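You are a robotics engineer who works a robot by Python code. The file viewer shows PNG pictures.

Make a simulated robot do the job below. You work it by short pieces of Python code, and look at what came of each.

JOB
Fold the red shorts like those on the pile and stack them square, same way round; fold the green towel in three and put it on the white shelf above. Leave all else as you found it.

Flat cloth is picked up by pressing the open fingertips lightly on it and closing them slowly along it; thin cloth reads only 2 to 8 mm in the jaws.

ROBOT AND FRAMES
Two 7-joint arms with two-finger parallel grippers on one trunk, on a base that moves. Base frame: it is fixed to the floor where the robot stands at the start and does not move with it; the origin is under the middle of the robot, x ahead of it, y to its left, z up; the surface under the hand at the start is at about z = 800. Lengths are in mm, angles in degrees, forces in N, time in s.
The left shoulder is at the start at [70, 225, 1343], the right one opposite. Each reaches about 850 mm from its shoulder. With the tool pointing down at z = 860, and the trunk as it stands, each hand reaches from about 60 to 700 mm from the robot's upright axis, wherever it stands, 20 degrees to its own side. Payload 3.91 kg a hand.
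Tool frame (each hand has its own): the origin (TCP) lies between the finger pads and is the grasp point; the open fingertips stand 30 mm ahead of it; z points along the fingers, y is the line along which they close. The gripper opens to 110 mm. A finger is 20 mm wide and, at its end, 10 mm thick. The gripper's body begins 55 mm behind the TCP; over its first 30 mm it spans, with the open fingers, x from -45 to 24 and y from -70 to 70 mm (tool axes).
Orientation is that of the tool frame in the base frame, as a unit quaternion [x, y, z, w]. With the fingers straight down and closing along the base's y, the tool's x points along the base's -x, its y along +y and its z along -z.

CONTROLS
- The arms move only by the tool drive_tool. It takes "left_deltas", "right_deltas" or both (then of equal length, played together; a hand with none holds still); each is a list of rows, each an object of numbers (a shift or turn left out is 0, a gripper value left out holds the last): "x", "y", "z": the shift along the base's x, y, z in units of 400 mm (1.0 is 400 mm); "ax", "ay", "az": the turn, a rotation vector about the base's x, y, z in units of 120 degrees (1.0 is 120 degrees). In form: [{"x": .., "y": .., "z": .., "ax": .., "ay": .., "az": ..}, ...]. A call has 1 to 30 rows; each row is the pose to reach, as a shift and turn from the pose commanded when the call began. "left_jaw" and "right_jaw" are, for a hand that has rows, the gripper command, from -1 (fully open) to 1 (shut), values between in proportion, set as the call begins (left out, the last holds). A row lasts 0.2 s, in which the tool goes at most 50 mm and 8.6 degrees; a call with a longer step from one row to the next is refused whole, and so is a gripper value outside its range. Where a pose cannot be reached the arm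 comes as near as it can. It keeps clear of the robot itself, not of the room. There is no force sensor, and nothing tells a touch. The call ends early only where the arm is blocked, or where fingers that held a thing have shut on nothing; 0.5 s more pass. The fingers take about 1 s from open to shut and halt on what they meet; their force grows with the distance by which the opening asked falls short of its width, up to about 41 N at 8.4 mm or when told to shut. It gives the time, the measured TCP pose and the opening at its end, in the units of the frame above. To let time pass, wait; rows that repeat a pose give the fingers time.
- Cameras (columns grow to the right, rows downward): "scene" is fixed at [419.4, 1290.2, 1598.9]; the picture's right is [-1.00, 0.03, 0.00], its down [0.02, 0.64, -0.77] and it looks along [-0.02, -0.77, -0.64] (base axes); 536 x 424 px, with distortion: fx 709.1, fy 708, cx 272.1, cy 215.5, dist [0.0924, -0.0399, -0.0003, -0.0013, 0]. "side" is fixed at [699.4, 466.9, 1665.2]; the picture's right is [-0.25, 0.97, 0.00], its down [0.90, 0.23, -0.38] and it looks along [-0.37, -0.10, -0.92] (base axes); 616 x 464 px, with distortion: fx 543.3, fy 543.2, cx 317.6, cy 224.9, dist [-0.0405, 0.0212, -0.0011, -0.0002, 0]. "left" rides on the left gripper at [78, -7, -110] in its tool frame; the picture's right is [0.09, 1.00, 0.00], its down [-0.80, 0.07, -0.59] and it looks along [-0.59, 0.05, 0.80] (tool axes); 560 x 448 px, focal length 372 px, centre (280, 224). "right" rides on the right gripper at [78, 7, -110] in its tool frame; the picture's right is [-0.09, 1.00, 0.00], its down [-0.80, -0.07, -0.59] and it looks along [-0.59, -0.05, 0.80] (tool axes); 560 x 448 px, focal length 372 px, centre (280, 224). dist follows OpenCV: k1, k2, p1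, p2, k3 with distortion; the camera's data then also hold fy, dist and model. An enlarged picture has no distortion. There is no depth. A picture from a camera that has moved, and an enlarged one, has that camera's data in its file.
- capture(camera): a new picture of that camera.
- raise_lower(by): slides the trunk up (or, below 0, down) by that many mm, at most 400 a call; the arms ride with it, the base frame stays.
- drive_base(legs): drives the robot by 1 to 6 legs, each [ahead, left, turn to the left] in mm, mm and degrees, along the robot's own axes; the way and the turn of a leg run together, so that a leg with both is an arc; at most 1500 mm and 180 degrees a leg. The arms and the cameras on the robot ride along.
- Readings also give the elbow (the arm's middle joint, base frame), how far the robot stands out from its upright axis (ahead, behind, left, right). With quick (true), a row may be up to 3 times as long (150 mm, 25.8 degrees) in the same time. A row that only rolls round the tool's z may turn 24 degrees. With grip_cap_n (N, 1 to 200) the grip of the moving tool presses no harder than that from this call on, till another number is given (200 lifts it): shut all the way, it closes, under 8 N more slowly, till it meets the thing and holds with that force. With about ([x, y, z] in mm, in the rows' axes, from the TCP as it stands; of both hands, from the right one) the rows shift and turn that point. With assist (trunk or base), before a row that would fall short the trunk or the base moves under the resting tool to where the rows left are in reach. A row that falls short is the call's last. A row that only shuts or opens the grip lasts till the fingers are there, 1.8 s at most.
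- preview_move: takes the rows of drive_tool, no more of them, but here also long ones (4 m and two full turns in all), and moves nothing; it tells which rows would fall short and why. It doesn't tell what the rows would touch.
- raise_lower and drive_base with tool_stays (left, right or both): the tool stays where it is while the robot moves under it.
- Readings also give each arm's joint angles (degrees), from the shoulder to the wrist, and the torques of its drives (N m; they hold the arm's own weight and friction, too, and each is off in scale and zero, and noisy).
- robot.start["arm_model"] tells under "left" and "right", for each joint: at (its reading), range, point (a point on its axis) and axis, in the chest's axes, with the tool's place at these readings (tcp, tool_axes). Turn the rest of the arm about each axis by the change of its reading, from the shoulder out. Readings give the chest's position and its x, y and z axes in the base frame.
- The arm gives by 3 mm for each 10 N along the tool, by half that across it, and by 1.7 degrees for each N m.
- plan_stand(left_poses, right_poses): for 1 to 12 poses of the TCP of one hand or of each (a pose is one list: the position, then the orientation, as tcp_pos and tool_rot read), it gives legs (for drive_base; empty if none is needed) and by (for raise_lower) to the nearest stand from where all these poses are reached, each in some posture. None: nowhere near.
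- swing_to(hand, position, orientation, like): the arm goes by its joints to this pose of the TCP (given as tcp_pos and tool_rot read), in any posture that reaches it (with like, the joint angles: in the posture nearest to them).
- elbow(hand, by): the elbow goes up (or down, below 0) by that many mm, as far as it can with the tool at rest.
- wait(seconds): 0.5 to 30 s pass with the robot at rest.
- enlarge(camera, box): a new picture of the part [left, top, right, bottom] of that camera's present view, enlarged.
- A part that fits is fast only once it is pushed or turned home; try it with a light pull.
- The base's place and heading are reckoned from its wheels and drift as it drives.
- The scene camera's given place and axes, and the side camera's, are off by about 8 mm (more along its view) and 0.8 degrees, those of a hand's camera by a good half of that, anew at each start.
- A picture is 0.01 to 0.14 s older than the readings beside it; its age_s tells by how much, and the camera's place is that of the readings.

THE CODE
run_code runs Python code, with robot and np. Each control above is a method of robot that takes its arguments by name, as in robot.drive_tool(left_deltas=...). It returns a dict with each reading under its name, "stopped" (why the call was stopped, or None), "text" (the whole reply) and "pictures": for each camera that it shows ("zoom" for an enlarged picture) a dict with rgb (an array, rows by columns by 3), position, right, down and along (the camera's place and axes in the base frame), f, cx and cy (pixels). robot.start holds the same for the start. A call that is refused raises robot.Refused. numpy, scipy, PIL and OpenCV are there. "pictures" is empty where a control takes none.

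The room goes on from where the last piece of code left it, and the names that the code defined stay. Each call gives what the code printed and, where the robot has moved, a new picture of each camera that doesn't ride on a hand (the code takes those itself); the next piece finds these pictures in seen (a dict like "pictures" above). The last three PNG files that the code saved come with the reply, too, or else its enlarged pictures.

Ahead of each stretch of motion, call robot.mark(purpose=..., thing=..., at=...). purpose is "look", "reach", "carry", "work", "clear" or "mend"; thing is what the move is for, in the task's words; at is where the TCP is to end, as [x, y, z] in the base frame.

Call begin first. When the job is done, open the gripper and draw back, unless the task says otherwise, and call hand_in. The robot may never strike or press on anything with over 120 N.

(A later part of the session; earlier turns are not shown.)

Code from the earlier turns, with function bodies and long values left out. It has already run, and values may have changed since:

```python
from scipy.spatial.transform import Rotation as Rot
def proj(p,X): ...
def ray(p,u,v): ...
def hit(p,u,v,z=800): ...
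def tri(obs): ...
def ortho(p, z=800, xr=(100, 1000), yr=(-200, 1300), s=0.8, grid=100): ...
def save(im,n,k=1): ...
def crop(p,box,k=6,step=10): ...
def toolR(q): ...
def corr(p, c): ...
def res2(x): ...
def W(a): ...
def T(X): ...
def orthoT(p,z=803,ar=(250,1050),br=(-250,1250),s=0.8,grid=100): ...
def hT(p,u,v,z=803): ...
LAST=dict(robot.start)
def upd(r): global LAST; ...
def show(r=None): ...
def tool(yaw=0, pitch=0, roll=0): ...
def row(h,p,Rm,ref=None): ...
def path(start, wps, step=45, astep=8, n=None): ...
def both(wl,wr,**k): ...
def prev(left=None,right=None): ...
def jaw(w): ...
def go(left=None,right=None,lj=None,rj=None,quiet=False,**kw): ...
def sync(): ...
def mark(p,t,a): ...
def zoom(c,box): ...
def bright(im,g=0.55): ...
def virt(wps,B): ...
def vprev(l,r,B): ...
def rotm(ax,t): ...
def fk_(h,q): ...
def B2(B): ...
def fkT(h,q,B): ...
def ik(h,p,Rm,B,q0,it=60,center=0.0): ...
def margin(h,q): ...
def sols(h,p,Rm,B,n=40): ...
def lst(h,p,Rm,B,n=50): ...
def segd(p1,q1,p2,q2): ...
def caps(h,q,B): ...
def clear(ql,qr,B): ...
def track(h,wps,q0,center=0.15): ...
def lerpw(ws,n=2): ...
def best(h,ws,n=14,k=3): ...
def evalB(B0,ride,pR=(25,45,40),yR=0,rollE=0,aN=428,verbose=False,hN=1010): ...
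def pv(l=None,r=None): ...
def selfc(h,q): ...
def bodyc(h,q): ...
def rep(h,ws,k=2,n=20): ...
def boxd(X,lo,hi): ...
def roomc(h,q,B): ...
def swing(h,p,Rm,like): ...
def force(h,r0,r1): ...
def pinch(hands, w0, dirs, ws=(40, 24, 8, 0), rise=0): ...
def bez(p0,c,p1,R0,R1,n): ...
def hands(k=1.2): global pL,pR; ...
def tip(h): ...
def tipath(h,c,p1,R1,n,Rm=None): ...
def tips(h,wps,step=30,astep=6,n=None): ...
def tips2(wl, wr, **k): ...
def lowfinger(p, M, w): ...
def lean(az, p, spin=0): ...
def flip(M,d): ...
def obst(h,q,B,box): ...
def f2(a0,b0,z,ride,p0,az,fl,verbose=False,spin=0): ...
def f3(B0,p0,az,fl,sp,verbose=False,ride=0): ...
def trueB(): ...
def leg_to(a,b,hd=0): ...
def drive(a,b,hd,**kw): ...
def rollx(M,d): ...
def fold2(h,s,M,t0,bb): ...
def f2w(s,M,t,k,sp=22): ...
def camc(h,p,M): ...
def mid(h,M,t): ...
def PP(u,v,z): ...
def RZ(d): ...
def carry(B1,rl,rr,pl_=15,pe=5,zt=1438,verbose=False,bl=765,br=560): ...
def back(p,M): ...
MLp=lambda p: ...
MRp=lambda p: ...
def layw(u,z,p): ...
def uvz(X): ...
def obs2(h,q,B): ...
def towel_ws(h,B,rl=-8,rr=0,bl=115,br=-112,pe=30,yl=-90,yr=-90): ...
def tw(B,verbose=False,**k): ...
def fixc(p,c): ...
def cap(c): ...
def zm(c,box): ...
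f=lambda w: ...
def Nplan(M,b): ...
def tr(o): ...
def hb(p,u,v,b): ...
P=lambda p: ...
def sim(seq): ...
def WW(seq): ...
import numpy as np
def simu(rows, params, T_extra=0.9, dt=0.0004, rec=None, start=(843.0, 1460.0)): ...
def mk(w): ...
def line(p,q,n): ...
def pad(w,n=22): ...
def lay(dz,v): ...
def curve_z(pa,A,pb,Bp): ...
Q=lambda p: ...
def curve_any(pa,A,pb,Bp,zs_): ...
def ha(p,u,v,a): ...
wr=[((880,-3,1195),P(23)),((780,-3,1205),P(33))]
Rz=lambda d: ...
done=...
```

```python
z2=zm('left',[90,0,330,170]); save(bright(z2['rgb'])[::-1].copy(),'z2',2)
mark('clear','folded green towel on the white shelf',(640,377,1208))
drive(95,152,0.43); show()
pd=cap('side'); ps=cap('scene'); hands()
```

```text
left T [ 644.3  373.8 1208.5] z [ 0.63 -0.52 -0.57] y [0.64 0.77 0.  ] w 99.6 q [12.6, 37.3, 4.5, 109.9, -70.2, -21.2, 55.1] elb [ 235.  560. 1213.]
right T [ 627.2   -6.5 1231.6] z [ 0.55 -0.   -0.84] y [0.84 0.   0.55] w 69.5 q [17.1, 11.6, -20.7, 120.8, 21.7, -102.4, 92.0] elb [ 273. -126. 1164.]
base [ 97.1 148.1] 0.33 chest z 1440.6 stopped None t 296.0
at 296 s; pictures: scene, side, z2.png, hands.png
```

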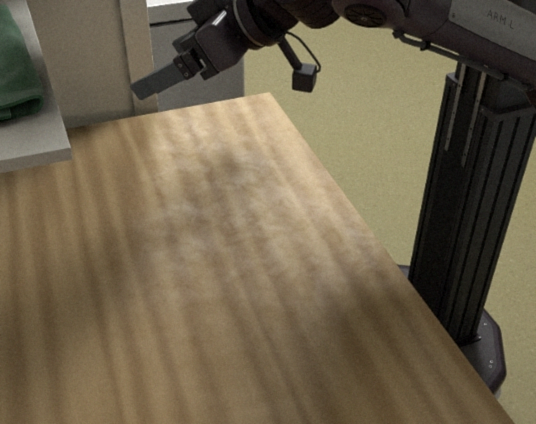

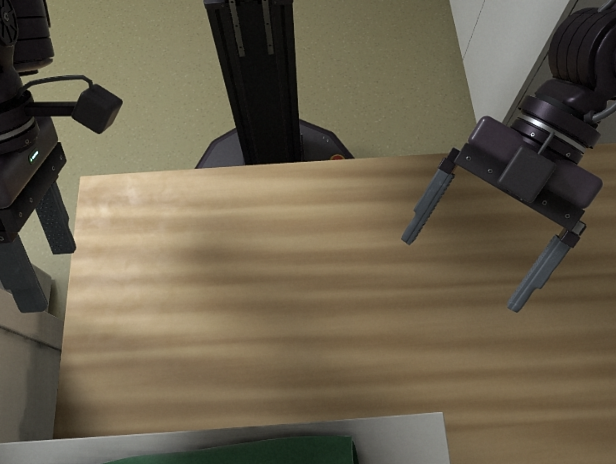

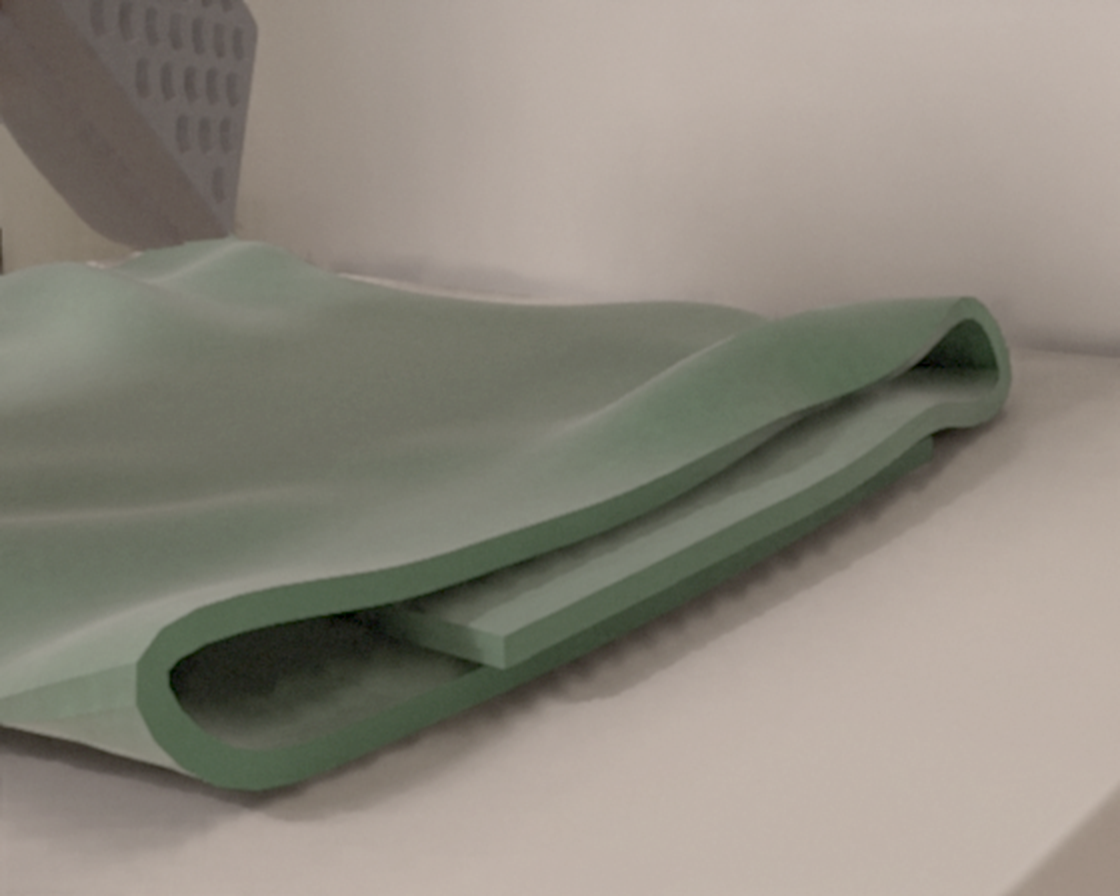

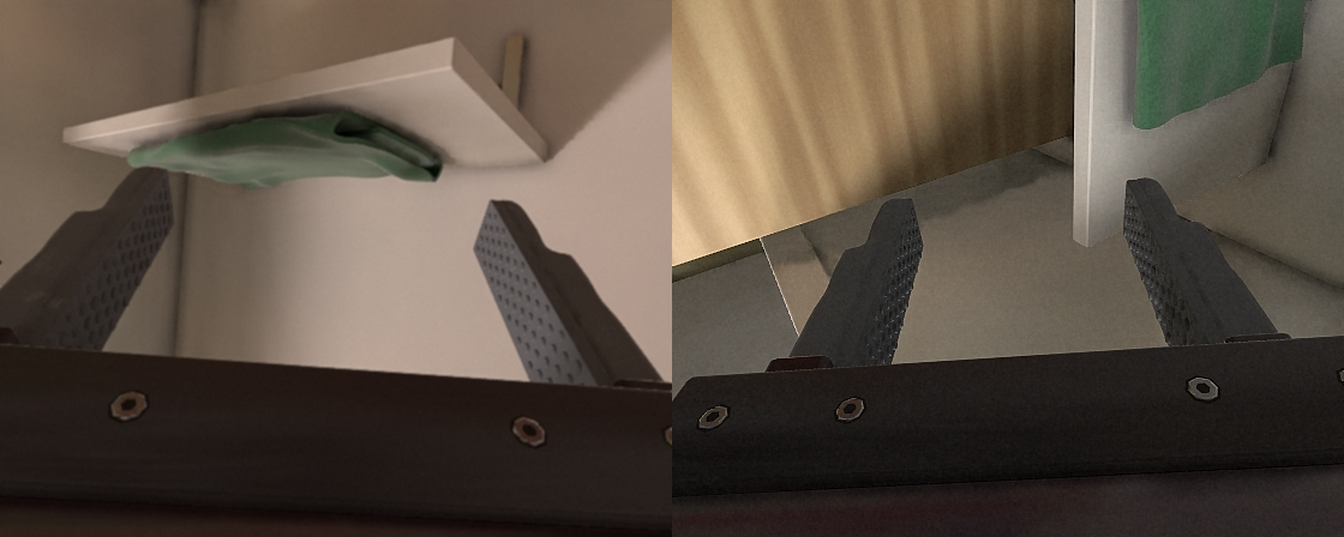

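Request:
hand_in()

```text
Handed in.
```

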